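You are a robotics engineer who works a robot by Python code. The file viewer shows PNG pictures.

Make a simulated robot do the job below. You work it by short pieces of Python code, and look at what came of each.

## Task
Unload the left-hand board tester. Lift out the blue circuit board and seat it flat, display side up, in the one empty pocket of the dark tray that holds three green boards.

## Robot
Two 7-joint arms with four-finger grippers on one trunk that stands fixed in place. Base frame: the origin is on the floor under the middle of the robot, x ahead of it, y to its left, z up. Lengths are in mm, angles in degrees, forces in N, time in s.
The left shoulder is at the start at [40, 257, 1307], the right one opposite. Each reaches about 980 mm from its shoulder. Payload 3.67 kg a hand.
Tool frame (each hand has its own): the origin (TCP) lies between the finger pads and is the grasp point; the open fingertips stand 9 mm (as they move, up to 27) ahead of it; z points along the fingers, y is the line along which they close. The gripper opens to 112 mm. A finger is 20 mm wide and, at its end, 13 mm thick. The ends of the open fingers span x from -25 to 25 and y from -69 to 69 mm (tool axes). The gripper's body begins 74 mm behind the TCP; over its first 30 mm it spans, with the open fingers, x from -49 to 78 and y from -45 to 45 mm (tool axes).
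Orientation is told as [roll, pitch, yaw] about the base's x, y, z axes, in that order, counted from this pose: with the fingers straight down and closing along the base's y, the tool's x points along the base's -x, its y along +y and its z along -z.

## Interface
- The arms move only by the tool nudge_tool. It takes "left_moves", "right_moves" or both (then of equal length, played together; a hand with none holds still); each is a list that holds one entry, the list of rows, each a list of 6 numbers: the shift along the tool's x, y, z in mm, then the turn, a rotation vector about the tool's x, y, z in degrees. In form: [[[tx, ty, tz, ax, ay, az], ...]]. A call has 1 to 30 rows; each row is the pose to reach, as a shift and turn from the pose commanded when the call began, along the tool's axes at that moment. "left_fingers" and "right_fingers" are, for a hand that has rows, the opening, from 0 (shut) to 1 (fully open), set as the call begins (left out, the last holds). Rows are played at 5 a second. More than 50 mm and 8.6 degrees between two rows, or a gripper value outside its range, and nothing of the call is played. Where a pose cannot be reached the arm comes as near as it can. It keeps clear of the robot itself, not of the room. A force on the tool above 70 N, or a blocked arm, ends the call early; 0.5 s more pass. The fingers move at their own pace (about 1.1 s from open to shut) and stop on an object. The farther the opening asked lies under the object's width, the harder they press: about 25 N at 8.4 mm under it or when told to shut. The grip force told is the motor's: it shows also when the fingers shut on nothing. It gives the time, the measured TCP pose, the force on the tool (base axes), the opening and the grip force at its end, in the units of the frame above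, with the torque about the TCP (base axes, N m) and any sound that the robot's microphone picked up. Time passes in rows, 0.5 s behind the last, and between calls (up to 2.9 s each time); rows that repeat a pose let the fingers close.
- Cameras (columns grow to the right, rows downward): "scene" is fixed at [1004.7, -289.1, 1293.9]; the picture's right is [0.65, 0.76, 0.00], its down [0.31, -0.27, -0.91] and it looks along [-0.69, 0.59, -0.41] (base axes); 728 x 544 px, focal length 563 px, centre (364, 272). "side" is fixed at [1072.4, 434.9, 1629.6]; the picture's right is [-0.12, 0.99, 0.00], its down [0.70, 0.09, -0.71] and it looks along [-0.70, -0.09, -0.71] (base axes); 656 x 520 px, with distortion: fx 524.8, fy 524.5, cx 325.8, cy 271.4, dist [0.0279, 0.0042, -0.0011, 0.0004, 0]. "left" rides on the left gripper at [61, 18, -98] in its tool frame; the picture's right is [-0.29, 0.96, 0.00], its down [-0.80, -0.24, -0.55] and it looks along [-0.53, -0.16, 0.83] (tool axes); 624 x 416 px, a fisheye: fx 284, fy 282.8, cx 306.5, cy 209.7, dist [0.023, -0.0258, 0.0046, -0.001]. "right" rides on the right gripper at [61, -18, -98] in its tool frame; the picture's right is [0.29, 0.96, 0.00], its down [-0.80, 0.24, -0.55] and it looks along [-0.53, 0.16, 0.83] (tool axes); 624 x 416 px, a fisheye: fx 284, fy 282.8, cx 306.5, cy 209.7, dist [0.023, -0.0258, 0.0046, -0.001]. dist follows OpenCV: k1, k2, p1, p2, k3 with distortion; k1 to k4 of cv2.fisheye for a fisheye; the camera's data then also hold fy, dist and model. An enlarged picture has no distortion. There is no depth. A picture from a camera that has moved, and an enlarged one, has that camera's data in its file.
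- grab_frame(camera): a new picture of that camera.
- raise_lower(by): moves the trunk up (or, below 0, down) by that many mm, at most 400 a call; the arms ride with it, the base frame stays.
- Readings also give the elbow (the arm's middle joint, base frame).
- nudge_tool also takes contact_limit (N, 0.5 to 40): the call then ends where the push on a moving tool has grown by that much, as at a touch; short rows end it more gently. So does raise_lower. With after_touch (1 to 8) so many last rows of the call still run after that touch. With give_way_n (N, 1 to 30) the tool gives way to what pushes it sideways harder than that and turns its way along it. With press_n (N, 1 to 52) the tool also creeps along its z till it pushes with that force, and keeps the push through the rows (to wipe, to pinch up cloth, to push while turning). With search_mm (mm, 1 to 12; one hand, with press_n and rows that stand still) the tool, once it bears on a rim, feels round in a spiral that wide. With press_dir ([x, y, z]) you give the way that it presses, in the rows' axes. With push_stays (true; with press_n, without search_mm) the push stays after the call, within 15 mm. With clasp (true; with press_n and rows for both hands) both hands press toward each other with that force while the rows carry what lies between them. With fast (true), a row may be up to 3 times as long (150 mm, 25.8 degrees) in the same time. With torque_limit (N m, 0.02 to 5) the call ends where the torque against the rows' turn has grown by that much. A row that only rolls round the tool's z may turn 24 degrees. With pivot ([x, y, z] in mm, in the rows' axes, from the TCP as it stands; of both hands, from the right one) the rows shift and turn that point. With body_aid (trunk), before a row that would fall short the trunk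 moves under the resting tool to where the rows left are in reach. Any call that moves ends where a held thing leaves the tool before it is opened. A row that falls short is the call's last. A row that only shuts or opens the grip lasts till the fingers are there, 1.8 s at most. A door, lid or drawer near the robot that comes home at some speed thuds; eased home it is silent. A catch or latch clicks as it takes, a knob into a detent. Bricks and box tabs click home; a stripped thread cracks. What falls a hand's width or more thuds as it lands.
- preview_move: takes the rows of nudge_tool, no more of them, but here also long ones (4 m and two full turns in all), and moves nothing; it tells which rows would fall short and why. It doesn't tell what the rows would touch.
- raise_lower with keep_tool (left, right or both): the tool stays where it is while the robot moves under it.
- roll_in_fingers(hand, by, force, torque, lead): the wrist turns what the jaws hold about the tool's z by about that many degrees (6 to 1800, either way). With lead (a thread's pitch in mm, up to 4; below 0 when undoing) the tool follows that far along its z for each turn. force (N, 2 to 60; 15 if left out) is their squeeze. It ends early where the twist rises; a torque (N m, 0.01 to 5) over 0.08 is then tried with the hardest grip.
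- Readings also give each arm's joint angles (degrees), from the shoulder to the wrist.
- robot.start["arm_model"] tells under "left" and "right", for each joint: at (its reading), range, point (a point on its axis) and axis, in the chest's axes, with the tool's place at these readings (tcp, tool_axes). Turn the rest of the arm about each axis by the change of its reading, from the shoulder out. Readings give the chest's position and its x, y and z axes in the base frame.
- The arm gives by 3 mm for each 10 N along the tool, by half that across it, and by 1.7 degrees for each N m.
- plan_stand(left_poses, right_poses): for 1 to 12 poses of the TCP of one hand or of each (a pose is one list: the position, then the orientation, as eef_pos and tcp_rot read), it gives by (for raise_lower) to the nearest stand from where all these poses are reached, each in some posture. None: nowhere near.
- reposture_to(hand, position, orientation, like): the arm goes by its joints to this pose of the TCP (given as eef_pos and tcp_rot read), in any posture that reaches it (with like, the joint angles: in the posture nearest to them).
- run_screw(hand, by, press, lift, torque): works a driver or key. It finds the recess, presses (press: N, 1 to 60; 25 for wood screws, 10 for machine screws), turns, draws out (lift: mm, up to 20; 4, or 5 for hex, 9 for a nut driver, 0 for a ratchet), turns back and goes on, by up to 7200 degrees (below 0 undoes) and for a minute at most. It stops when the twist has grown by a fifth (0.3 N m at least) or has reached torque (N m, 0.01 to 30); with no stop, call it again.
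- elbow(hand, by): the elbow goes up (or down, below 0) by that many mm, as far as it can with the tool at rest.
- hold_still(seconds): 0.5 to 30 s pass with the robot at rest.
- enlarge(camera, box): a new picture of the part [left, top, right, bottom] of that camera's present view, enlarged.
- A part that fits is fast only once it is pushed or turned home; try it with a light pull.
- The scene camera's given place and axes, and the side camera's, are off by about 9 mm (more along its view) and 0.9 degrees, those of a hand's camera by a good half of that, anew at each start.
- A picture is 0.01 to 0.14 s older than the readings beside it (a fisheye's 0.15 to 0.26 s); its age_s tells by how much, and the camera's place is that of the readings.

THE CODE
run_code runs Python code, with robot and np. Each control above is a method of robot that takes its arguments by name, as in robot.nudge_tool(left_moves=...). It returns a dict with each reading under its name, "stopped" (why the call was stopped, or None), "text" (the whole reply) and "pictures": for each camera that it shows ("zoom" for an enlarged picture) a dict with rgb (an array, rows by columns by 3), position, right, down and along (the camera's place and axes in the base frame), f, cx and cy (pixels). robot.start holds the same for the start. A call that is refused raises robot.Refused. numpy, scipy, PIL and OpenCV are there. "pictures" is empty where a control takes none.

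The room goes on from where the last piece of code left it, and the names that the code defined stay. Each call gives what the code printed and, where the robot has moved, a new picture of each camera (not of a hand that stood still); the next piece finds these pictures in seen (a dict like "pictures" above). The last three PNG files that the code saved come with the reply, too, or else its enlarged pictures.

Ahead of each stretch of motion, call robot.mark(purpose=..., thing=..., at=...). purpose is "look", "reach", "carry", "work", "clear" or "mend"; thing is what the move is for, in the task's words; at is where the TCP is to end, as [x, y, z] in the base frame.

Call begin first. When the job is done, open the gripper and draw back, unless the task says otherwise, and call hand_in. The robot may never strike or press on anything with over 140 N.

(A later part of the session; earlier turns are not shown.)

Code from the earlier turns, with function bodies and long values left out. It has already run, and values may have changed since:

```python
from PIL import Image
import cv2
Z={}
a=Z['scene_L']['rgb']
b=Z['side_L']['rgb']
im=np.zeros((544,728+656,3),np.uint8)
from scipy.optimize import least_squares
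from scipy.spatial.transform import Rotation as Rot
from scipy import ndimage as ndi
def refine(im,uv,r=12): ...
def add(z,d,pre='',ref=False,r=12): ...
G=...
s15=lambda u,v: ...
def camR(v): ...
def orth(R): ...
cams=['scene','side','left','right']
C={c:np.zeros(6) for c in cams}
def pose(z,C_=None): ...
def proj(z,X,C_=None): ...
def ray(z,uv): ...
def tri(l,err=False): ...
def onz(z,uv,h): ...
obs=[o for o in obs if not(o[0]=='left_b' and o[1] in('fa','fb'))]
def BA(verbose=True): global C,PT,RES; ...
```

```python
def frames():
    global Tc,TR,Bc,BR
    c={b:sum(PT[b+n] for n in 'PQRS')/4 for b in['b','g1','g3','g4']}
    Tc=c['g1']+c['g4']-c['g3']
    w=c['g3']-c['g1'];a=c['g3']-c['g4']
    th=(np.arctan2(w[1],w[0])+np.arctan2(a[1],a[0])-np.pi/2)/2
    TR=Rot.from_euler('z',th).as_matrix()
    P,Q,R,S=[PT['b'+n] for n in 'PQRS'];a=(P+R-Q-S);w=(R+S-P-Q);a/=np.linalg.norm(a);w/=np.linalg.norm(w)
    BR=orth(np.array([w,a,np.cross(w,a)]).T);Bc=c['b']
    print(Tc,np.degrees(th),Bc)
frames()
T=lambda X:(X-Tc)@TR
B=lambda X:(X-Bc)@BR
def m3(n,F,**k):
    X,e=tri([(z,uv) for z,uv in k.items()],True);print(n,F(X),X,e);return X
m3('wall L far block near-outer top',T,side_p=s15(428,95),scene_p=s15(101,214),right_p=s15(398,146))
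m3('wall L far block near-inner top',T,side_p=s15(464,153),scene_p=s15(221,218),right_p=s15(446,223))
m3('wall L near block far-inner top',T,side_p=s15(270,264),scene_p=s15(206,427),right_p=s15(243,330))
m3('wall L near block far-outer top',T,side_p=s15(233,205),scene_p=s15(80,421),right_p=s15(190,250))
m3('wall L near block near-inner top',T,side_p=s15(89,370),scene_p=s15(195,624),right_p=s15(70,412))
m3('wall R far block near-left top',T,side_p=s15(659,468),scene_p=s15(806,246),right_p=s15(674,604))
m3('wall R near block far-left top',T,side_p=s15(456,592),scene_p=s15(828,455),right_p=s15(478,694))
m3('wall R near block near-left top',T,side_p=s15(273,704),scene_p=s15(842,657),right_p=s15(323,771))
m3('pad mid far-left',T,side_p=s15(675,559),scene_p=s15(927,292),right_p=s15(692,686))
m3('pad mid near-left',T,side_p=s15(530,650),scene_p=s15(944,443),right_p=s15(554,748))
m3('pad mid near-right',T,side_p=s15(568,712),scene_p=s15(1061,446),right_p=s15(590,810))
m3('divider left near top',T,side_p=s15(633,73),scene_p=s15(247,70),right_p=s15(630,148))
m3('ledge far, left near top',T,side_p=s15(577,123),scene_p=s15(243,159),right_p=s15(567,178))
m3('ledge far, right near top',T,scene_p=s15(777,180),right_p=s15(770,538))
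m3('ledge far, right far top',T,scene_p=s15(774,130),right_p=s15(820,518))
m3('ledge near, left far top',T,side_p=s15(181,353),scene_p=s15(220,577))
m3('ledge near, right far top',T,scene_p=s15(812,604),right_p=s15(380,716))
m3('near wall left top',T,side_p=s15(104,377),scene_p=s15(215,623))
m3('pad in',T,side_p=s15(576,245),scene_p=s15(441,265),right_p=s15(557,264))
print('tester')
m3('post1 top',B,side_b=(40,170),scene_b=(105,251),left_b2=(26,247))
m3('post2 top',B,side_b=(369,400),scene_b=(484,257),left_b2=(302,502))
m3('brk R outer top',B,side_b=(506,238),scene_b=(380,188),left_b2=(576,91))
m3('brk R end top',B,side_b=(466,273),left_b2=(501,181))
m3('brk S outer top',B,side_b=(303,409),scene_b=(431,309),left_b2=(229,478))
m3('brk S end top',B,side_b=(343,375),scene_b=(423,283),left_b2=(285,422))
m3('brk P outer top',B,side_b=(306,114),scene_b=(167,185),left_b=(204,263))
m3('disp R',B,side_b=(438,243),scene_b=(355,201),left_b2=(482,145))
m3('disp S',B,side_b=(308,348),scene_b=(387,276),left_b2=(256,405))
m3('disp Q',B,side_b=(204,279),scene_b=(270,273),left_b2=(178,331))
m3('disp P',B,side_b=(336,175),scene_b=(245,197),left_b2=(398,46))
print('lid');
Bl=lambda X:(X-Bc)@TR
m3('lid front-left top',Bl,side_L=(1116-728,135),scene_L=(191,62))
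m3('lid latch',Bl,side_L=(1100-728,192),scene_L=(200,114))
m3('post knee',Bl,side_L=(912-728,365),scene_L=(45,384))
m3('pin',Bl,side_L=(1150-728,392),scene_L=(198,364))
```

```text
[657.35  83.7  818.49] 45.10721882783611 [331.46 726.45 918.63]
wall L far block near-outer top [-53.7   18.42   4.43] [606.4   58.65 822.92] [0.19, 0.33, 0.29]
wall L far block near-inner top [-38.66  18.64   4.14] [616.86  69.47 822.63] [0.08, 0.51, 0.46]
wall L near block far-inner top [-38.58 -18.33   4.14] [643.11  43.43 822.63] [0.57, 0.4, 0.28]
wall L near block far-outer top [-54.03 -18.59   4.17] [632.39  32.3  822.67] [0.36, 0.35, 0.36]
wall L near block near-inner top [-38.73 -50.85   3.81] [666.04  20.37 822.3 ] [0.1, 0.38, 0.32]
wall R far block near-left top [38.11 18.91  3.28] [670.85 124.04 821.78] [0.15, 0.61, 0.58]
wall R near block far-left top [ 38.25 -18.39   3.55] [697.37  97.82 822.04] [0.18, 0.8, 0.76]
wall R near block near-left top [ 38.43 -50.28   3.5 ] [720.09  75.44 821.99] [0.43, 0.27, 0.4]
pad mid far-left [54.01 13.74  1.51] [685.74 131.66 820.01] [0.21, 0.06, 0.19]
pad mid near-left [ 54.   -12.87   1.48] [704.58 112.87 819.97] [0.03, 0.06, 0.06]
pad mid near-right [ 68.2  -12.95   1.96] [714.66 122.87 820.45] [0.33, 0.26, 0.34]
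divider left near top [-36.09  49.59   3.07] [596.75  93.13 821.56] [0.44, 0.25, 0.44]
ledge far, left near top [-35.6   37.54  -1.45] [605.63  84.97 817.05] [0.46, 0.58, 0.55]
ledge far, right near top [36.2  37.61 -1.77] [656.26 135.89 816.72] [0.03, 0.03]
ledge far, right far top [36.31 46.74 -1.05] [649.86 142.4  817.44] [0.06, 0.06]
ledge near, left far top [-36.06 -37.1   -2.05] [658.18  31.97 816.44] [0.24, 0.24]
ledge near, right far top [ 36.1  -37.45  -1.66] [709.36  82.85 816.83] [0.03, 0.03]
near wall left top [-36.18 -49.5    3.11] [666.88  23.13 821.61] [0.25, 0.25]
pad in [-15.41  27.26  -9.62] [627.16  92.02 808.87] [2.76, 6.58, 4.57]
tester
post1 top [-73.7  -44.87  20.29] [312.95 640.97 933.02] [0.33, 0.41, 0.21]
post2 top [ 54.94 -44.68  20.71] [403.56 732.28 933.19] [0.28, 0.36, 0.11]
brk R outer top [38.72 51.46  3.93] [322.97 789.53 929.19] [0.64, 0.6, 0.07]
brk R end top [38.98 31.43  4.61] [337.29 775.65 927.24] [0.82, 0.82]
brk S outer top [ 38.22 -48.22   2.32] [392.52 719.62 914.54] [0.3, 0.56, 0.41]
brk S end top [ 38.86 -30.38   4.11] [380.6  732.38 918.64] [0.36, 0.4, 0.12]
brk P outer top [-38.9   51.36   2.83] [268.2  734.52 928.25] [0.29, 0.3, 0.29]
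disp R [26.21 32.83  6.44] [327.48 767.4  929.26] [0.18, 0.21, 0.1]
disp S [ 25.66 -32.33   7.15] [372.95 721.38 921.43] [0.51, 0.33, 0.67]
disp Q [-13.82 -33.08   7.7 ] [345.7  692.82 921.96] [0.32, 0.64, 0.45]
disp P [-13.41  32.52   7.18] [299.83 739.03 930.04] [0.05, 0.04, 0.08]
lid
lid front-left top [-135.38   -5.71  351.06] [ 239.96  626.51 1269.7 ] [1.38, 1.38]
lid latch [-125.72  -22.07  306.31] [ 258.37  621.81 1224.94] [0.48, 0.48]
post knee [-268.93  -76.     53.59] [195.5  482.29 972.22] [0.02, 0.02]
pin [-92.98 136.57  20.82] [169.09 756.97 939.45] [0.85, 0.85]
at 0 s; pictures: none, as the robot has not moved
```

```python
Z['scene_fl']=robot.enlarge(camera='scene',box=[400,0,520,90])['pictures']['zoom']
Z['side_fl']=robot.enlarge(camera='side',box=[330,75,460,180])['pictures']['zoom']
Z['scene_fr']=robot.enlarge(camera='scene',box=[215,65,380,185])['pictures']['zoom']
m3('recess L floor outer far',T,side_p=s15(423,113),scene_p=s15(98,250))
m3('recess L floor inner far',T,side_p=s15(467,170),scene_p=s15(224,251))
m3('recess R floor far left',T,side_p=s15(654,485),scene_p=s15(803,279))
m3('recess R floor far right',T,side_p=s15(782,685),scene_t=(399,289))
m3('g1 corner Q',T,side_p=s15(668,66),right_p=s15(672,128))
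m3('g1 corner S',T,side_p=s15(847,346),right_p=s15(869,494))
print(T(PT['g1Q']),T(PT['g1S']))
for n in ['gold1','gold2','gold3','sil1','sil2']:print(n,B(PT[n]))
```

```text
recess L floor outer far [-54.27  16.7   -0.36] [607.22  57.04 818.13] [0.05, 0.05]
recess L floor inner far [-37.9   17.76  -0.16] [618.01  69.38 818.33] [0.33, 0.33]
recess R floor far left [38.34 16.96 -0.14] [672.39 122.83 818.35] [0.04, 0.04]
recess R floor far right [84.25 17.74  0.32] [704.24 155.91 818.81] [0.35, 0.35]
g1 corner Q [-35.34  55.98   0.66] [592.75  98.18 819.15] [0.03, 0.03]
g1 corner S [35.33 55.67  0.33] [642.85 148.02 818.82] [0.39, 0.39]
[-31.89  59.08   0.05] [32.01 59.2   0.09]
gold1 [-78.54  66.71  -9.84]
gold2 [196.47  69.62  -9.52]
gold3 [194.19 -36.07  -9.3 ]
sil1 [-78.51  14.32  -9.65]
sil2 [193.54  16.35  -9.46]
at 0 s; pictures: 018_zoom.png, 019_zoom.png, 020_zoom.png
```

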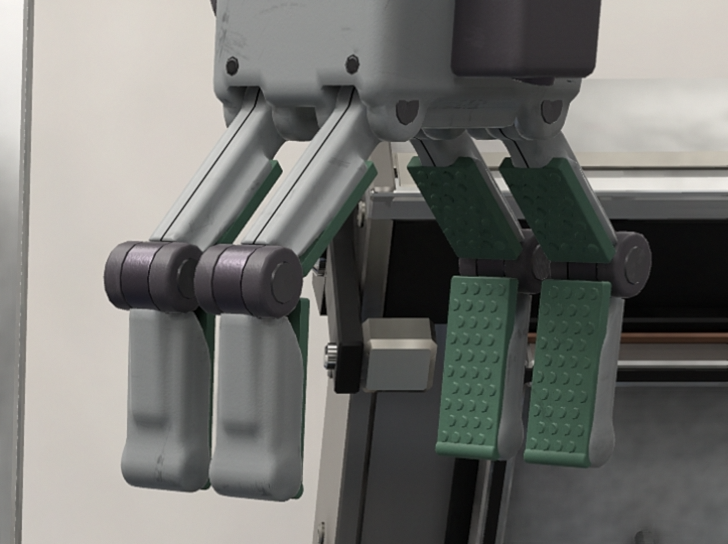

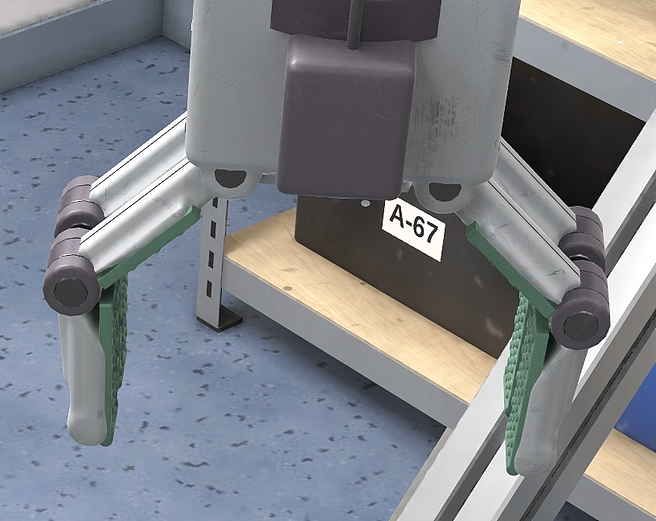

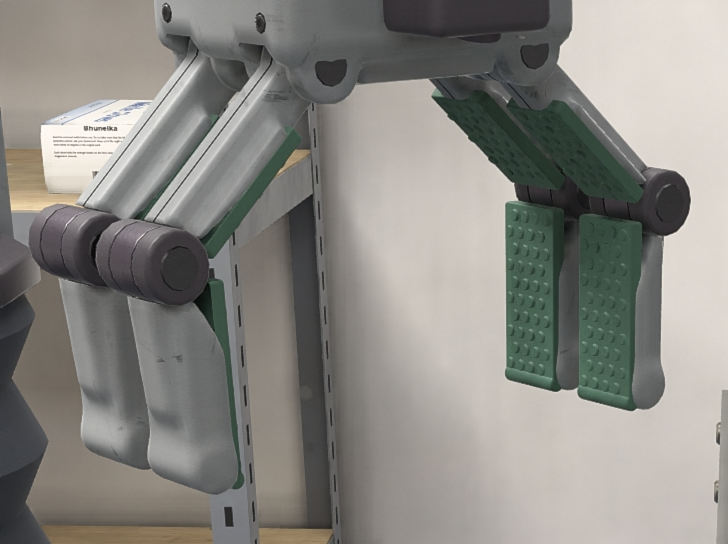

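```python
Z['side_L2']=robot.enlarge(camera='side',box=[470,0,656,150])['pictures']['zoom']
Z['side_L3']=robot.enlarge(camera='side',box=[480,100,656,270])['pictures']['zoom']
Z['scene_L2']=robot.enlarge(camera='scene',box=[420,20,640,190])['pictures']['zoom']
R0=np.diag([-1.,1,-1])
def toolR(rpy): return Rot.from_euler('xyz',rpy,degrees=True).as_matrix()@R0
def rpyof(R): return Rot.from_matrix(R@R0).as_euler('xyz',degrees=True)
S0=robot.start
Hl=lambda X:(X-np.array(S0['left_eef_pos']))@toolR(S0['left_tcp_rot'])
m3('piv-',Hl,side_fl=(231,176),scene_fl=(408,110))
m3('piv+',Hl,side_fl=(446,190),scene_fl=(552,110))
m3('kn-',Hl,side_fl=(68,292),scene_fl=(285,287))
m3('kn+',Hl,side_fl=(580,331),scene_fl=(638,264))
m3('tip+',Hl,side_fl=(510,476),scene_fl=(586,467))
m3('tip-',Hl,side_fl=(111,446),scene_fl=(299,498))
```

```text
piv- [-24.95 -31.55 -76.15] [ 424.44  415.22 1292.86] [0.11, 0.11]
piv+ [-24.86  24.95 -76.12] [ 424.25  471.72 1292.73] [0.21, 0.21]
kn- [-25.41 -73.75 -38.17] [ 424.91  372.96 1254.96] [0.48, 0.48]
kn+ [-26.4   65.62 -38.84] [ 425.65  512.33 1255.38] [0.79, 0.79]
tip+ [-23.99  54.06  10.87] [ 423.17  500.68 1205.69] [0.4, 0.4]
tip- [-22.83 -60.43  11.41] [ 422.22  386.19 1205.36] [0.32, 0.32]
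at 0 s; pictures: 021_zoom.png, 022_zoom.png, 023_zoom.png
```

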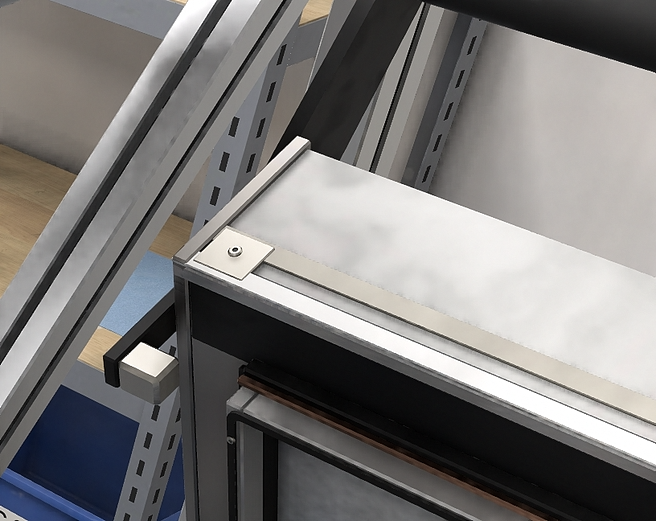

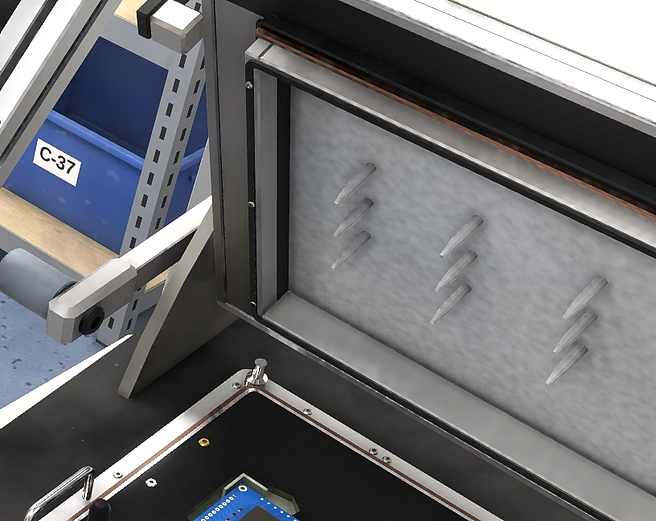

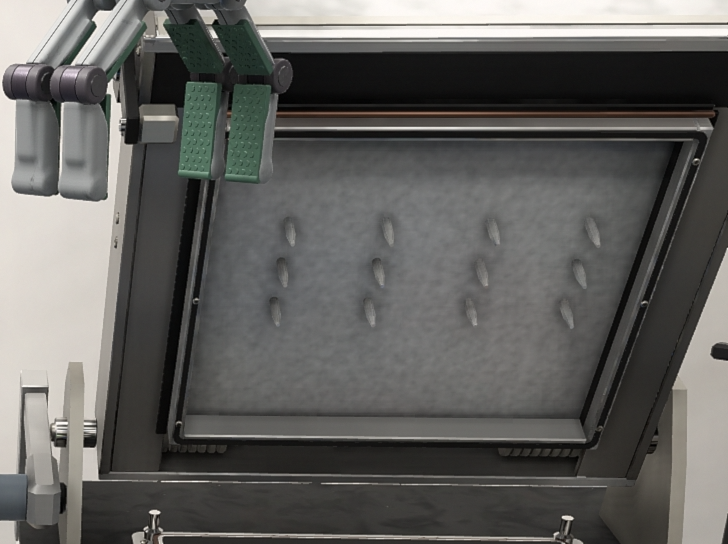

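```python
for F in (Bl,B):
    m3('screw mid',F,side_L3=(251,204),scene_L2=(196,301))
    m3('screw low',F,side_L3=(253,303),scene_L2=(179,424))
    m3('lid low corner',F,side_L3=(217,301),scene_L2=(99,479))
    m3('pin tip a',F,side_L3=(335,203),scene_L2=(293,247))
    m3('pin tip b',F,side_L3=(441,255),scene_L2=(391,246))
    m3('pin tip c',F,side_L3=(432,322),scene_L2=(372,327))
    m3('lid top corner',F,side_L2=(174,261),scene_fl=(372,193))
    m3('latch',F,side_L2=(157,377),scene_fl=(431,341))
def onw(z,uv,w):
    p,d=ray(z,uv);p=Bl(p);d=d@TR;return p+d*(w-p[0])/d[0]
print('frame top-left',onw('side_L3',(247,59),-97),onw('side_L3',(257,30),-97),onw('side_L3',(247,59),-105))
print('lid upper corner',onw('side_L2',(298,137),-137))
print('handle',onw('side_L2',(425,0),-130),onw('side_L2',(365,0),-145))
print('post',onw('side_L2',(300,0),-255),onw('side_L2',(190,0),-285))
# hand shape, on the tool's x=0 plane in the side picture
def onhand(z,uv,x=0):
    p,d=ray(z,uv);p=Hl(p);d=d@toolR(S0['left_tcp_rot']);return p+d*(x-p[0])/d[0]
for uv in [(135,75),(228,85),(138,30),(245,50),(125,0),(268,15)]:print(uv,onhand('side_L',uv))
Z['side_wr']=robot.enlarge(camera='side',box=[0,0,220,230])['pictures']['zoom']
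Z['side_wl']=robot.enlarge(camera='side',box=[280,0,500,175])['pictures']['zoom']
Z['scene_wr']=robot.enlarge(camera='scene',box=[190,0,430,180])['pictures']['zoom']
```

```text
screw mid [-87.04  43.48 189.22] [ 239.23  695.48 1107.85] [0.22, 0.22]
screw low [-86.89  86.27  98.77] [ 209.02  725.78 1017.4 ] [0.05, 0.05]
lid low corner [-136.6   137.79   46.56] [137.44 726.93 965.19] [0.6, 0.6]
pin tip a [-31.06  23.61 226.68] [ 292.82  721.11 1145.32] [0.24, 0.24]
pin tip b [ 30.85  24.52 227.47] [ 335.87  765.61 1146.11] [0.16, 0.16]
pin tip c [ 30.91  50.98 172.31] [ 317.16  784.33 1090.94] [0.03, 0.03]
lid top corner [-136.16   -5.89  349.74] [ 239.54  625.83 1268.37] [0.9, 0.9]
latch [-116.8   -25.71  307.35] [ 267.24  625.56 1225.99] [0.24, 0.24]
screw mid [-87.39  67.96 181.7 ] [ 239.23  695.48 1107.85] [0.22, 0.22]
screw low [-87.01  98.52  86.43] [ 209.02  725.78 1017.4 ] [0.05, 0.05]
lid low corner [-136.57  142.79   27.81] [137.44 726.93 965.19] [0.6, 0.6]
pin tip a [-31.5   53.12 221.57] [ 292.82  721.11 1145.32] [0.24, 0.24]
pin tip b [ 30.4   54.09 222.37] [ 335.87  765.61 1146.11] [0.16, 0.16]
pin tip c [ 30.6   73.1  164.21] [ 317.16  784.33 1090.94] [0.03, 0.03]
lid top corner [-136.88   40.07  347.2 ] [ 239.54  625.83 1268.37] [0.9, 0.9]
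latch [-117.45   14.86  307.82] [ 267.24  625.56 1225.99] [0.24, 0.24]
frame top-left [-97.     9.23 287.39] [-97.    10.41 303.5 ] [-105.     23.74  279.09]
lid upper corner [-137.     69.87  385.24]
handle [-130.    129.75  433.27] [-145.    106.04  434.09]
post [-255.    241.71  380.08] [-285.    186.61  383.21]
(135, 75) [   0.    -36.07 -153.34]
(228, 85) [   0.     28.03 -149.89]
(138, 30) [   0.    -36.2  -182.98]
(245, 50) [   0.     35.99 -173.56]
(125, 0) [   0.    -46.07 -201.3 ]
(268, 15) [   0.     47.38 -196.17]
at 0 s; pictures: 024_zoom.png, 025_zoom.png, 026_zoom.png
```

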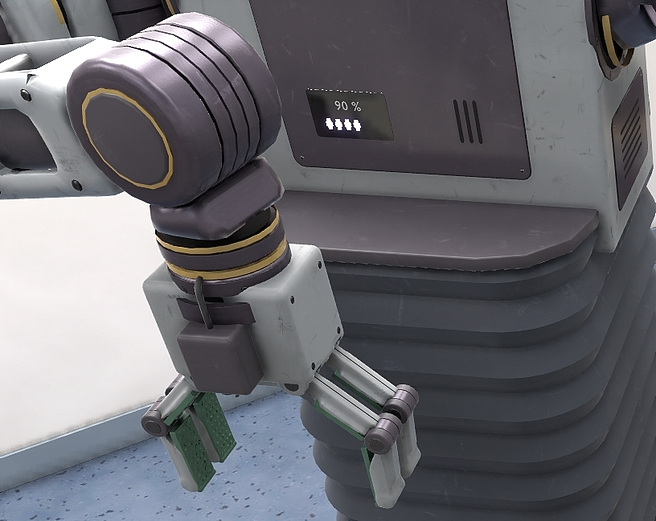

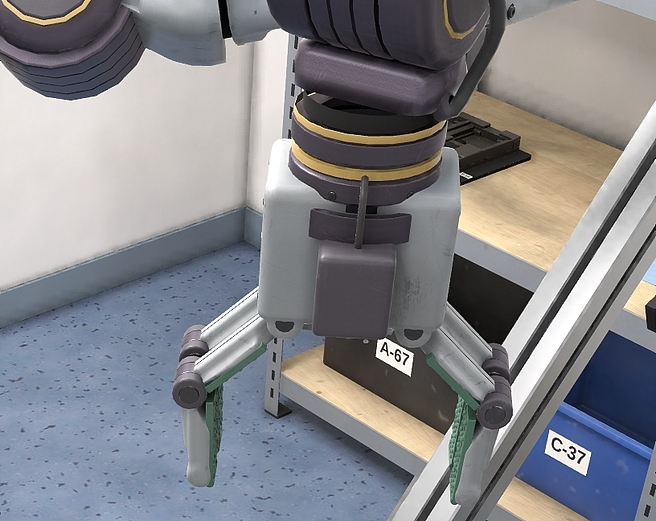

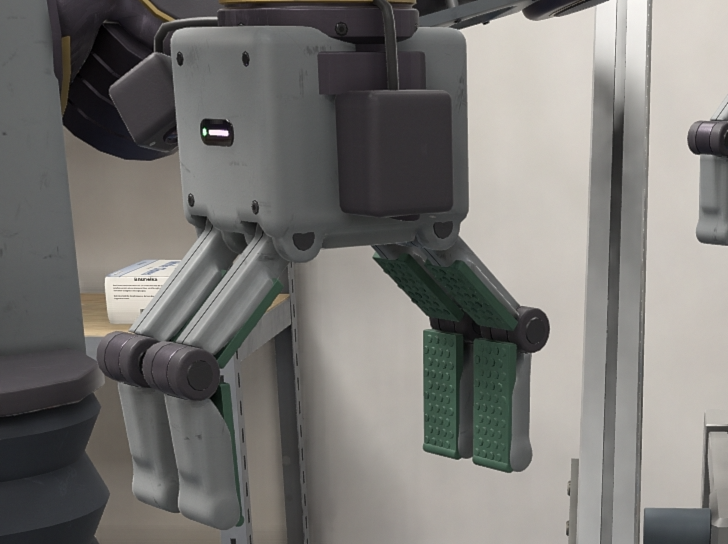

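```python
AM=S0['arm_model']
def fk(q,hand='left',chest=None,cax=None):
    m=AM[hand];cp=np.array(S0['chest position'] if chest is None else chest,float);cR=np.array(S0['chest axes'] if cax is None else cax).T
    R=cR.copy();t=cp.copy();pts=[];axs=[]
    for i in range(7):
        p=np.array(m['point'][i]);a=np.array(m['axis'][i]);a=a/np.linalg.norm(a)
        pts.append(R@p+t);axs.append(R@a)
        Ri=cv2.Rodrigues(a*np.radians(q[i]-m['at'][i]))[0]
        t=t+R@(p-Ri@p);R=R@Ri
    return R@np.array(m['tcp'])+t,R@orth(np.array(m['tool_axes']).T),np.array(pts),np.array(axs)
q0=np.array(S0['left_joint angles'])
p,R,pts,axs=fk(q0);print(p,rpyof(R),S0['left_eef_pos']);print(pts)
pr,Rr,ptr,axr=fk(S0['right_joint angles'],'right');print(pr,rpyof(Rr),S0['right_eef_pos'])
# overlay wrist cylinder on the right wrist picture
off=np.array(S0['right_eef_pos'])-pr
im=Z['side_wr']['rgb'].copy();c=ptr[5]+off;a=axr[5];u=np.cross(a,[0,0,1]);u/=np.linalg.norm(u);v=np.cross(a,u)
for h,r in[(-35,40),(35,40),(0,40)]:
    P=np.array([c+h*a+r*(np.cos(t)*u+np.sin(t)*v) for t in np.linspace(0,6.283,60)])
    cv2.polylines(im,[proj('side_wr',P).round().astype(np.int32)],True,(255,0,0),1)
cv2.polylines(im,[proj('side_wr',np.vstack([ptr[4:],pr])+off).round().astype(np.int32)],False,(0,255,0),1)
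Image.fromarray(im).save('o.png')
r=robot.preview_move(left_moves=[[[0,50,50,0,0,20]]]);print(r)
Z['left_wide']=robot.enlarge(camera='left',box=[0,0,624,416])['pictures']['zoom']
Image.fromarray(Z['left_wide']['rgb']).save('o2.png')
```

```text
[ 393.7   443.96 1219.35] [ 0.06 -0.24  0.07] [399.3, 446.6, 1216.7]
[[  38.93  181.02 1306.59]
 [  38.9   256.52 1306.63]
 [  26.91  359.55 1325.37]
 [  29.97  602.05 1377.99]
 [ 155.15  570.28 1404.52]
 [ 392.75  443.71 1440.85]
 [ 393.02  443.79 1385.85]]
[ 497.83   61.21 1166.4 ] [-0.03 -0.12  0.09] [504.3, 64.1, 1163.7]
{'stopped': None, 'text': 'every row is in reach', 'every row is in reach': '', 'pictures': {}}
at 0 s; pictures: scene, side, o.png, o2.png
```

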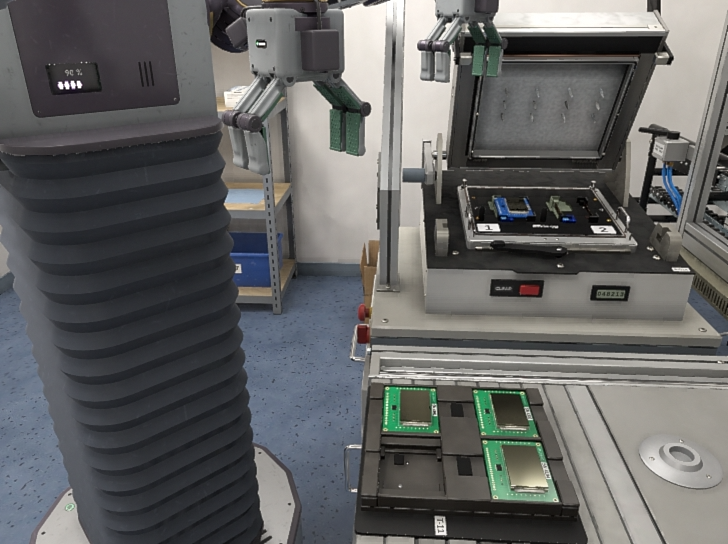

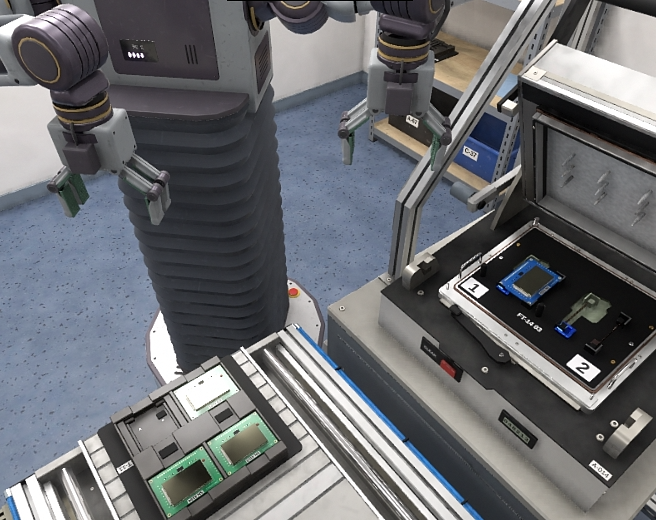

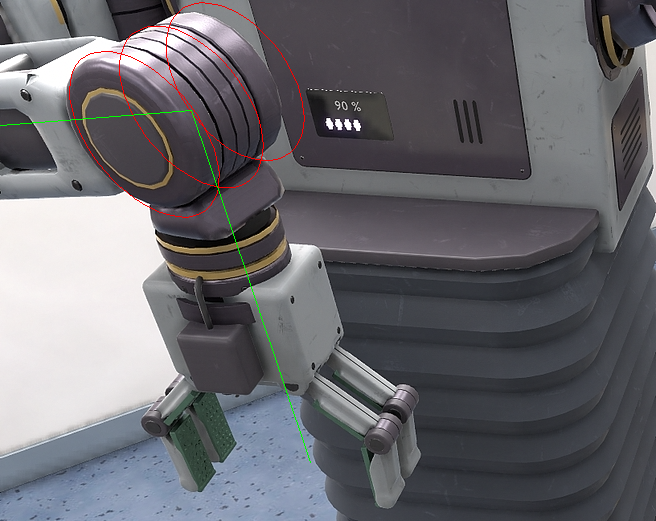

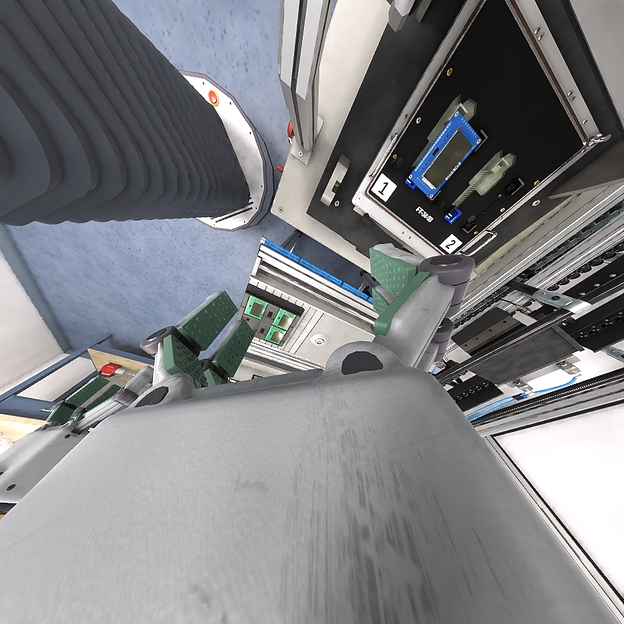

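```python
OFF=np.array(S0['left_eef_pos'])-fk(q0)[0]
RNG=np.array(AM['left']['range'])
def graspR(tilt,base=None,flip=False):
    base=BR if base is None else base
    M=np.array([[0,1,0],[1,0,0],[0,0,-1.]]).T   # tool x=+y_B, tool y=+x_B
    if flip: M=M@np.diag([-1.,-1,1])
    return base@Rot.from_euler('x',tilt,degrees=True).as_matrix()@M
def ik(p,R,q,hand='left',chest=None,it=60):
    q=np.array(q,float)
    for _ in range(it):
        pp,RR,pts,axs=fk(q,hand,chest);e=np.r_[(p-OFF-pp)/300,Rot.from_matrix(R@RR.T).as_rotvec()]
        if np.linalg.norm(e)<1e-4: return q
        J=np.vstack([np.cross(axs,pp-pts).T/300,axs.T])
        dq=J.T@np.linalg.solve(J@J.T+1e-4*np.eye(6),e);dq*=min(1,.3/np.abs(dq).max())
        q=np.clip(q+np.degrees(dq),RNG[:,0],RNG[:,1])
    return None
def seg(P,a,b):
    a=np.array(a,float);b=np.array(b,float);t=np.clip((P-a)@(b-a)/((b-a)@(b-a)),0,1);return np.linalg.norm(P-a-t[:,None]*(b-a),axis=1)
lu=np.array([0,-143.7,303.2]);LL=np.linalg.norm(lu);lu/=LL;ln=np.array([0,-lu[2],lu[1]]);l0=np.array([0,137.8,46.6])
def boxd(Q,lo,hi): return np.linalg.norm(np.maximum(np.maximum(np.array(lo)-Q,Q-np.array(hi)),0),axis=1)
def dists(X):
    P=Bl(X)
    post=np.minimum(seg(P,(-269,-76,-120),(-269,-76,54)),seg(P,(-269,-76,54),(-269,504,708)))-27
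    Q=np.c_[P[:,0],(P-l0)@lu,(P-l0)@ln]
    lid=np.min([boxd(Q,(-150,0,-90),(268,LL,0)),boxd(Q,(-98,55,0),(215,290,25)),boxd(Q,(-150,290,0),(-112,315,42)),boxd(Q,(-35,145,0),(160,217,28)),boxd(Q,(-160,200,-190),(280,440,-100))],0)
    deck=boxd(B(X),(-170,-200,-200),(290,200,25))
    return post,lid,deck
def spheres(q,hand='left',chest=None):
    p,R,pts,axs=fk(q,hand,chest);pts=pts+OFF/2;p=p+OFF
    X=[pts[1]+(pts[3]-pts[1])*t for t in np.linspace(0,1,8)];r=[58]*8
    X+=[pts[3]+(pts[4]-pts[3])*t for t in(.5,1)];r+=[50,48]
    X+=[pts[4]+(pts[5]-pts[4])*t for t in np.linspace(.15,.85,6)];r+=[42]*6
    X+=[p+R@np.array(v,float) for v in[(0,0,-221.5),(0,0,-165),(0,0,-105),(61,18,-105)]];r+=[51,42,58,24]
    return np.array(X),np.array(r)
def clear(q,chest=None):
    X,r=spheres(q,'left',chest);return np.array([(d-r).min() for d in dists(X)])
rng=np.random.default_rng(0)
for tilt in(15,):
    Rg=graspR(tilt);pg=Bc+BR@np.array([0,-8,-4.5])-Rg@np.array([-25,0,23.5])
    print(tilt,pg,rpyof(Rg))
    sol=[ik(pg,Rg,rng.uniform(RNG[:,0],RNG[:,1])) for _ in range(250)];sol=[s for s in sol if s is not None and s[5]<0]
    sol.sort(key=lambda s:s[2])
    last=None
    for s in sol:
        if last is None or np.abs(s-last).max()>6:
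            print(s.round(0),fk(s)[2][3].round(0),clear(s).round(0));last=s
print('start',clear(q0))
```

```text
15 [326.72 731.24 944.41] [ -0.13  22.53 -44.89]
[ 136.  108. -145.   95.   59.  -96.  -50.] [  -6.  596. 1221.] [-68. -42.  43.]
[ 129.  105. -141.   95.   62.  -93.  -49.] [  -3.  601. 1241.] [-57. -42.  43.]
[ 119.  103. -134.   95.   65.  -90.  -47.] [   1.  604. 1260.] [-45. -42.  43.]
[ 105.  101. -123.   95.   69.  -87.  -46.] [   7.  607. 1280.] [-31. -42.  43.]
[ 76.  99. -99.  95.  73. -83. -45.] [  17.  609. 1307.] [-16. -42.  43.]
[ 65.  99. -89.  95.  75. -81. -44.] [  21.  609. 1316.] [-10. -42.  43.]
[ 57.  99. -83.  95.  76. -80. -44.] [  23.  609. 1321.] [ -6. -42.  43.]
[ 41.  99. -69.  95.  78. -78. -44.] [  30.  608. 1334.] [  4. -42.  43.]
[ 26. 101. -57.  95.  81. -76. -43.] [  38.  607. 1349.] [ 17. -42.  43.]
[ 13. 103. -46.  95.  84. -73. -43.] [  48.  605. 1365.] [ 33. -42.  43.]
[  2. 106. -39.  95.  87. -69. -42.] [  61.  600. 1383.] [ 54. -42.  43.]
[-39. 137. -33.  95. 130. -39. -55.] [ 213.  511. 1479.] [185.  10.  43.]
[-34. 131. -31.  95. 119. -44. -50.] [ 181.  534. 1472.] [185.   9.  43.]
[-29. 126. -30.  95. 112. -48. -47.] [ 156.  551. 1462.] [176.  -4.  43.]
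[ -26.   60.   30.   95.   44. -105.  -58.] [  -6.  568. 1147.] [-50. -19.  43.]
[ -16.   50.   31.   95.   31. -111.  -66.] [   7.  538. 1096.] [-38.   6.  43.]
[ -33.   66.   31.   95.   52. -101.  -54.] [  -9.  584. 1184.] [-65. -34.  43.]
[-40.  70.  33.  95.  56. -97. -52.] [  -8.  593. 1209.] [-72. -40.  43.]
[  -8.   42.   33.   95.   19. -115.  -75.] [  29.  504. 1056.] [-44.  10.  43.]
[-42.  71.  34.  95.  58. -96. -51.] [  -7.  595. 1217.] [-70. -41.  43.]
[-52.  75.  40.  95.  63. -92. -49.] [  -3.  601. 1243.] [-55. -42.  43.]
[  13.   19.   46.   95.  -21. -114. -103.] [133. 396. 996.] [-25.  10.  43.]
[-66.  78.  49.  95.  67. -89. -47.] [   3.  605. 1267.] [-40. -42.  43.]
[  20.   14.   51.   95.  -32. -111. -111.] [171. 365. 998.] [-1. 10. 43.]
[  37.    3.   65.   94.  -54.  -99. -124.] [ 259.  306. 1035.] [80. 10. 43.]
[  44.    0.   71.   94.  -62.  -93. -128.] [ 290.  290. 1061.] [112.  10.  43.]
[  90.    1.  111.   94. -107.  -52. -132.] [ 389.  296. 1298.] [185.  10.  43.]
[  97.    5.  117.   94. -116.  -46. -129.] [ 386.  313. 1336.] [185.  10.  43.]
[ 119.   20.  134.   95. -164.  -30. -100.] [ 331.  399. 1444.] [185.  10.  43.]
[129.  30. 141.  95. 164. -30. -77.] [ 284.  449. 1472.] [185.  10.  43.]
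[133.  34. 143.  95. 151. -32. -68.] [ 261.  470. 1478.] [185.  10.  43.]
[136.  37. 145.  95. 143. -34. -63.] [ 245.  485. 1480.] [185.  10.  43.]
start [ 36.4   28.77 348.41]
at 0 s; pictures: none, as the robot has not moved
```

```python
def ona(z,uv,a):
    p,d=ray(z,uv);p=Bl(p);d=d@TR;return p+d*(a-p[1])/d[1]
print(ona('scene_L',(25,384),-95),ona('scene_L',(66,384),-95),ona('scene_L',(39,2),210),ona('scene_L',(72,2),210))
for w in(-285,-280):print('front-left edge',onw('side_L2',(186,0),w),onw('side_L2',(0,318),w),onw('side_L',(898-728,357),w))
for w in(-255,-250):print('rear-right edge',onw('side_L2',(305,0),w),onw('side_L2',(0,480),w),onw('side_L',(941-728,370),w))
tilt=20
Rg=graspR(tilt);pg=Bc+BR@np.array([0,-5,-4.5])-Rg@np.array([-25,0,23.5]);print(pg,rpyof(Rg))
Rp=graspR(tilt,TR);pp_=Tc+TR@np.array([0,-5,0])-Rp@np.array([-25,0,23.5]);print(pp_,rpyof(Rp))
print(robot.plan_stand(left_poses=[list(pg)+list(rpyof(Rg)),list(pp_)+list(rpyof(Rp))])['text'])
ch0=np.array(S0['chest position'])
def pathinfo(qa,qb,chest):
    pa=fk(qa,'left',chest)[0];pb=fk(qb,'left',chest)[0];cl=[];P=[]
    for t in np.linspace(0,1,31):
        q=qa+(qb-qa)*t;cl.append(clear(q,chest));P.append(fk(q,'left',chest)[0])
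    P=np.array(P);return np.min(cl,0).round(0),round(seg(P,pa,pb).max()),round(min(pa[2],pb[2])-P[:,2].min()),P[15].round(0)
for dz in(0,80):
    ch=ch0+[0,0,dz]
    pre=Bc+TR@np.array([0,-190,200+dz]);print('pre',pre)
    sol=[ik(pre,Rg,rng.uniform(RNG[:,0],RNG[:,1]),chest=ch) for _ in range(200)];sol=[s for s in sol if s is not None and s[1]<50 and s[2]>0]
    sol.sort(key=lambda s:(s[5]>0,s[2]));last=None
    for s in sol:
        if last is None or np.abs(s-last).max()>8:
            print(s.round(0),fk(s,'left',ch)[2][3].round(0),clear(s,ch).round(0),pathinfo(q0,s,ch));last=s
```

```text
[-288.45  -95.     58.68] [-247.64  -95.     59.36] [-288.6   210.    410.06] [-251.87  210.    409.9 ]
front-left edge [-285.    182.97  383.91] [-285.     78.74  239.09] [-285.    -83.14   58.53]
front-left edge [-280.    175.3   386.66] [-280.     71.95  243.05] [-280.    -88.57   64.01]
rear-right edge [-255.    246.62  379.13] [-255.     68.27  155.45] [-255.    -41.26   38.6 ]
rear-right edge [-250.    237.99  382.06] [-250.     61.22  160.36] [-250.    -47.35   44.54]
[326.58 731.38 945.91] [ -0.13  27.53 -44.9 ]
[649.94  91.08 849.12] [  0.    20.   -44.89]
by: -200.0
pre [ 466.06  592.35 1118.63]
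[  52.   -6.   44.   94.  -76. -115. -118.] [ 331.  242. 1109.] [219. 153. 231.] (array([  6.,  -4., 147.]), 273, 0, array([ 546.,  636., 1386.]))
[  59.  -12.   53.   94.  -86. -107. -119.] [ 349.  206. 1146.] [261. 153. 239.] (array([  7.,  -3., 161.]), 319, 0, array([ 533.,  661., 1434.]))
[  72.  -19.   67.   94.  -98.  -95. -119.] [ 367.  169. 1211.] [286. 153. 239.] (array([  9.,   1., 184.]), 389, 0, array([ 488.,  708., 1503.]))
[ 106.  -21.  107.   94. -132.  -68. -107.] [ 367.  161. 1393.] [286. 153. 239.] (array([ 12., -58., 228.]), 571, 6, array([ 234.,  853., 1587.]))
[ 125.  -11.  130.   94. -159.  -58.  -89.] [ 336.  215. 1492.] [286. 153. 239.] (array([ 13., -58., 164.]), 671, 53, array([  27.,  906., 1527.]))
[ 52.  -6.  44.  94. 104. 115.  62.] [ 331.  242. 1109.] [219. 153. 231.] (array([  6.,  -4., 147.]), 515, 0, array([ 488.,  523., 1716.]))
[ 59. -12.  52.  94.  95. 108.  61.] [ 347.  210. 1141.] [257. 153. 239.] (array([  7.,  -3., 159.]), 537, 0, array([ 450.,  539., 1741.]))
[ 66. -17.  61.  94.  87. 100.  61.] [ 361.  183. 1181.] [281. 153. 239.] (array([  8.,  -1., 173.]), 563, 0, array([ 402.,  561., 1766.]))
[ 87. -23.  85.  94.  67.  82.  65.] [ 375.  150. 1293.] [286. 153. 239.] (array([ 10., -50., 211.]), 634, 0, array([ 254.,  631., 1805.]))
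[ 96. -23.  96.  94.  59.  75.  68.] [ 374.  151. 1341.] [286. 153. 239.] (array([ 11., -58., 226.]), 664, 0, array([ 184.,  663., 1807.]))
[113. -18. 115.  94.  40.  64.  78.] [ 360.  174. 1428.] [286. 153. 239.] (array([ 12., -58., 228.]), 720, 0, array([  46.,  719., 1785.]))
[134.  -2. 141.  94.   2.  56. 103.] [ 309.  265. 1533.] [286. 153. 239.] (array([-80., -58., 134.]), 806, 58, array([-171.,  776., 1689.]))
pre [ 466.06  592.35 1198.63]
[  52.   -6.   44.   94.  -76. -115. -118.] [ 331.  242. 1189.] [265. 162. 292.] (array([ 57.,  13., 222.]), 273, 0, array([ 546.,  636., 1466.]))
[  71.  -19.   67.   94.  -98.  -95. -119.] [ 367.  170. 1289.] [325. 162. 318.] (array([ 61.,  10., 262.]), 387, 0, array([ 489.,  707., 1582.]))
[  79.  -21.   76.   94. -105.  -88. -117.] [ 373.  157. 1329.] [325. 162. 318.] (array([ 62.,  10., 276.]), 428, 0, array([ 449.,  738., 1616.]))
[  93.  -23.   92.   94. -118.  -78. -113.] [ 375.  150. 1402.] [325. 162. 318.] (array([ 64., -24., 299.]), 501, 0, array([ 351.,  799., 1658.]))
[ 100.  -22.  100.   94. -125.  -72. -110.] [ 372.  153. 1440.] [325. 162. 318.] (array([ 64., -54., 310.]), 539, 1, array([ 291.,  829., 1667.]))
[ 108.  -20.  109.   94. -133.  -67. -106.] [ 366.  163. 1480.] [325. 162. 318.] (array([ 65., -58., 305.]), 578, 7, array([ 221.,  858., 1666.]))
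[ 120.  -15.  123.   94. -150.  -60.  -96.] [ 349.  193. 1543.] [325. 162. 318.] (array([ 66., -58., 269.]), 642, 33, array([  92.,  896., 1635.]))
[ 52.  -6.  44.  94. 104. 115.  62.] [ 331.  242. 1189.] [265. 162. 292.] (array([ 57.,  13., 222.]), 515, 0, array([ 488.,  523., 1796.]))
[ 61. -13.  54.  94.  93. 105.  61.] [ 351.  202. 1232.] [313. 162. 318.] (array([ 59.,  12., 240.]), 544, 0, array([ 438.,  544., 1829.]))
[ 71. -19.  66.  94.  83.  95.  61.] [ 366.  171. 1286.] [325. 162. 318.] (array([ 61.,  11., 260.]), 578, 0, array([ 372.,  575., 1858.]))
[ 93. -23.  92.  94.  62.  77.  67.] [ 375.  150. 1404.] [325. 162. 318.] (array([ 64., -28., 300.]), 653, 0, array([ 210.,  651., 1888.]))
[102. -22. 102.  94.  53.  71.  71.] [ 371.  155. 1449.] [325. 162. 318.] (array([ 64., -58., 313.]), 681, 0, array([ 142.,  681., 1884.]))
[110. -20. 111.  94.  44.  66.  76.] [ 364.  167. 1491.] [325. 162. 318.] (array([ 65., -58., 313.]), 709, 0, array([  74.,  708., 1872.]))
[129.  -8. 134.  94.  14.  57.  95.] [ 327.  232. 1589.] [325. 162. 318.] (array([  6., -58., 250.]), 781, 29, array([-108.,  765., 1805.]))
[133.  -4. 139.  94.   5.  56. 101.] [ 314.  256. 1607.] [325. 162. 318.] (array([-38., -58., 223.]), 800, 49, array([-154.,  774., 1779.]))
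at 0 s; pictures: scene, side
```

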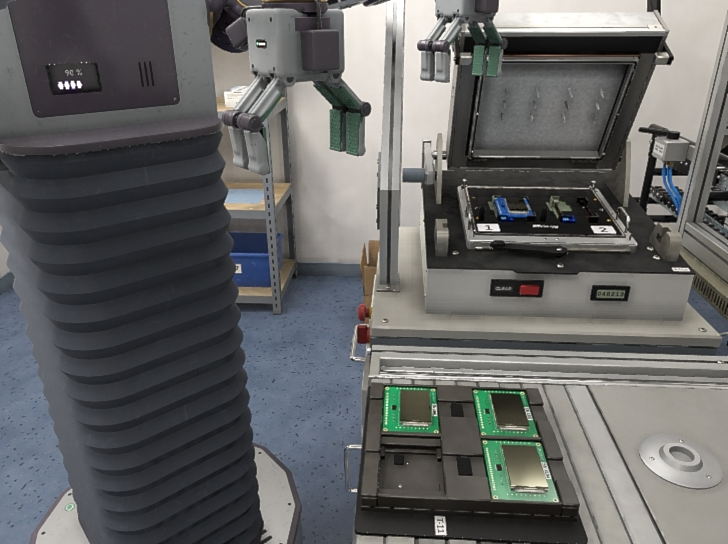

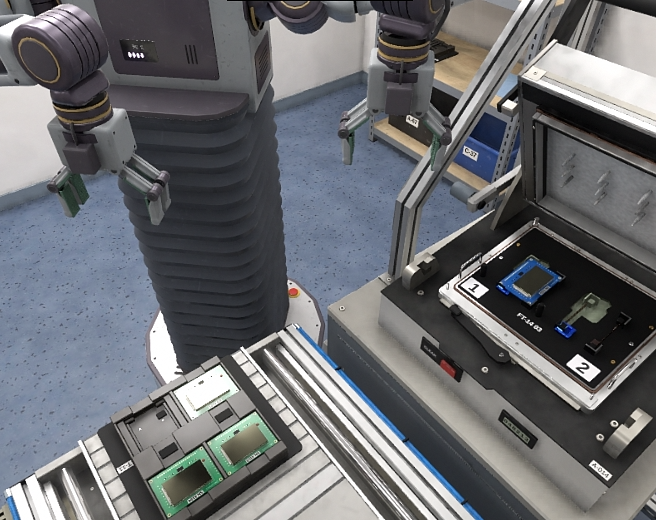

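```python
def nullwalk(q,p,R,ch,step=5,n=40):
    out=[q]
    for sg in(1,-1):
        qq=q.copy();prev=None;l=[]
        for i in range(n):
            pp,RR,pts,axs=fk(qq,'left',ch);J=np.vstack([np.cross(axs,pp-pts).T/300,axs.T]);v=np.linalg.svd(J)[2][-1]
            v=v*(sg*np.sign(v[0]) if prev is None else np.sign(v@prev));prev=v
            q2=qq+v*step
            if (q2<RNG[:,0]).any() or (q2>RNG[:,1]).any():break
            qq=ik(p,R,q2,chest=ch)
            if qq is None:break
            l.append(qq)
        out=out+l if sg==1 else l[::-1]+out
    return out
def clear2(q,ch):
    X,r=spheres(q,'left',ch);po,li,de=dists(X);return np.array([(po-r).min(),(li-r)[:17].min(),(li-r)[17:].min()])
for tl in(20,28):
  Rx=graspR(tl);px=Bc+BR@np.array([0,-4,-4.5])-Rx@np.array([-25,0,23.5])
  for dz in(80,0,-100):
    ch=ch0+[0,0,dz];q=ik(px,Rx,[-30,125,-30,95,115,-45,-50],chest=ch);print('tilt',tl,'dz',dz)
    if q is None: continue
    for s in nullwalk(q,px,Rx,ch,12,6):print(s.round(0),fk(s,'left',ch)[2][3].round(0),clear2(s,ch).round(0))
```

```text
tilt 20 dz 80
[-64. 147. -30.  88. 152. -29. -62.] [ 307.  464. 1485.] [185.  58.  17.]
[-62. 143. -28.  88. 143. -31. -56.] [ 292.  480. 1490.] [185.  54.  17.]
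[-59. 139. -26.  88. 134. -33. -50.] [ 275.  496. 1493.] [185.  48.  17.]
[-57. 135. -23.  88. 125. -37. -46.] [ 255.  514. 1493.] [185.  43.  17.]
[-54. 130. -20.  88. 116. -41. -42.] [ 232.  533. 1490.] [185.  35.  17.]
[-51. 125. -17.  88. 108. -45. -39.] [ 207.  551. 1484.] [185.  21.  17.]
[-48. 119. -14.  88. 101. -51. -37.] [ 179.  569. 1472.] [185.   7.  17.]
[-44. 112. -11.  88.  93. -56. -36.] [ 151.  584. 1456.] [162. -15.  17.]
[-41. 106.  -8.  88.  87. -62. -36.] [ 123.  596. 1435.] [126. -22.  17.]
[-37.  99.  -6.  88.  80. -68. -37.] [  97.  604. 1410.] [ 89. -39.  17.]
[-32.  93.  -5.  88.  74. -73. -38.] [  75.  608. 1384.] [ 58. -42.  17.]
[-27.  91.  -9.  88.  72. -75. -39.] [  69.  608. 1376.] [ 49. -42.  17.]
tilt 20 dz 0
[-47. 144. -34.  94. 138. -36. -56.] [ 257.  476. 1476.] [185.  44.  17.]
[-43. 140. -32.  94. 129. -40. -51.] [ 236.  495. 1476.] [185.  37.  17.]
[-39. 135. -30.  94. 121. -44. -47.] [ 212.  515. 1473.] [185.  29.  17.]
[-35. 130. -28.  94. 113. -48. -44.] [ 186.  535. 1466.] [185.  18.  17.]
[-30. 125. -27.  94. 106. -54. -41.] [ 159.  554. 1453.] [175.   5.  17.]
[-25. 119. -26.  94.  99. -59. -40.] [ 132.  571. 1436.] [143. -12.  17.]
[-19. 113. -27.  94.  93. -65. -39.] [ 106.  585. 1416.] [108. -30.  17.]
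[-11. 108. -29.  94.  87. -70. -39.] [  85.  595. 1394.] [ 76. -42.  17.]
[ -3. 104. -33.  94.  83. -74. -40.] [  69.  601. 1375.] [ 52. -42.  17.]
[  6. 102. -39.  94.  80. -77. -40.] [  59.  605. 1359.] [ 34. -42.  17.]
tilt 20 dz -100
[-25. 142. -37.  99. 126. -50. -54.] [ 176.  487. 1436.] [185.  13.  17.]
[-21. 137. -35.  99. 119. -55. -51.] [ 150.  509. 1427.] [168.   0.  17.]
[-15. 132. -34.  99. 111. -60. -48.] [ 124.  530. 1413.] [140. -13.  17.]
[-10. 127. -34.  99. 105. -65. -46.] [  98.  550. 1394.] [108. -26.  17.]
[ -3. 121. -34.  99.  99. -71. -45.] [  75.  567. 1371.] [ 72. -37.  17.]
[  4. 116. -36.  99.  93. -76. -44.] [  55.  580. 1346.] [ 39. -42.  17.]
[ 12. 112. -40.  99.  88. -81. -44.] [  40.  590. 1321.] [ 12. -42.  17.]
[ 21. 109. -44.  99.  84. -85. -44.] [  28.  597. 1299.] [ -9. -42.  17.]
tilt 28 dz 80
[-65. 145. -24.  86. 132. -37. -44.] [ 305.  469. 1478.] [186.  77.  36.]
[-63. 140. -21.  86. 123. -41. -40.] [ 287.  490. 1481.] [186.  70.  36.]
[-60. 135. -17.  86. 115. -45. -36.] [ 265.  511. 1480.] [186.  59.  36.]
[-58. 130. -14.  86. 107. -50. -34.] [ 241.  532. 1476.] [186.  47.  36.]
[-56. 124.  -9.  86. 100. -55. -32.] [ 215.  552. 1467.] [186.  34.  36.]
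[-54. 118.  -5.  86.  93. -60. -31.] [ 188.  570. 1454.] [186.  14.  36.]
[-54. 111.   1.  86.  86. -66. -31.] [ 161.  584. 1436.] [156.  -5.  36.]
[-55. 106.   7.  86.  80. -71. -32.] [ 138.  594. 1417.] [124. -13.  36.]
[-59. 101.  15.  86.  76. -75. -33.] [ 120.  600. 1400.] [ 99. -24.  36.]
[-65.  98.  24.  86.  73. -77. -33.] [ 109.  602. 1387.] [ 83. -34.  36.]
tilt 28 dz 0
[-49. 145. -29.  94. 126. -43. -44.] [ 267.  473. 1466.] [186.  63.  36.]
[-46. 139. -26.  94. 118. -47. -41.] [ 244.  496. 1465.] [186.  51.  36.]
[-42. 134. -24.  94. 110. -52. -38.] [ 219.  519. 1460.] [186.  38.  36.]
[-39. 128. -21.  94. 103. -58. -36.] [ 192.  541. 1449.] [186.  24.  36.]
[-35. 122. -19.  94.  96. -64. -35.] [ 164.  561. 1434.] [164.   9.  36.]
[-30. 115. -17.  94.  90. -70. -34.] [ 137.  579. 1413.] [127.  -7.  36.]
[-25. 109. -16.  94.  84. -76. -35.] [ 111.  592. 1388.] [ 89. -28.  36.]
[-19. 103. -18.  94.  78. -81. -35.] [  90.  601. 1363.] [ 56. -42.  36.]
[-11.  99. -22.  94.  74. -85. -36.] [  76.  606. 1342.] [ 32. -42.  36.]
tilt 28 dz -100
[-32. 146. -34.  99. 124. -52. -49.] [ 211.  468. 1431.] [186.  41.  36.]
[-28. 141. -31.  99. 116. -57. -45.] [ 185.  492. 1425.] [186.  26.  36.]
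[-23. 135. -30.  99. 109. -63. -43.] [ 158.  516. 1414.] [164.  11.  36.]
[-18. 129. -28.  99. 102. -69. -41.] [ 132.  539. 1397.] [133.  -4.  36.]
[-13. 123. -27.  99.  96. -75. -40.] [ 107.  559. 1375.] [ 94. -24.  36.]
[ -7. 117. -28.  99.  90. -80. -40.] [  85.  576. 1349.] [ 57. -41.  36.]
[  0. 112. -30.  99.  85. -86. -40.] [  67.  589. 1323.] [ 23. -42.  36.]
[  8. 107. -33.  99.  80. -90. -40.] [  53.  597. 1298.] [ -4. -40.  36.]
at 0 s; pictures: none, as the robot has not moved
```

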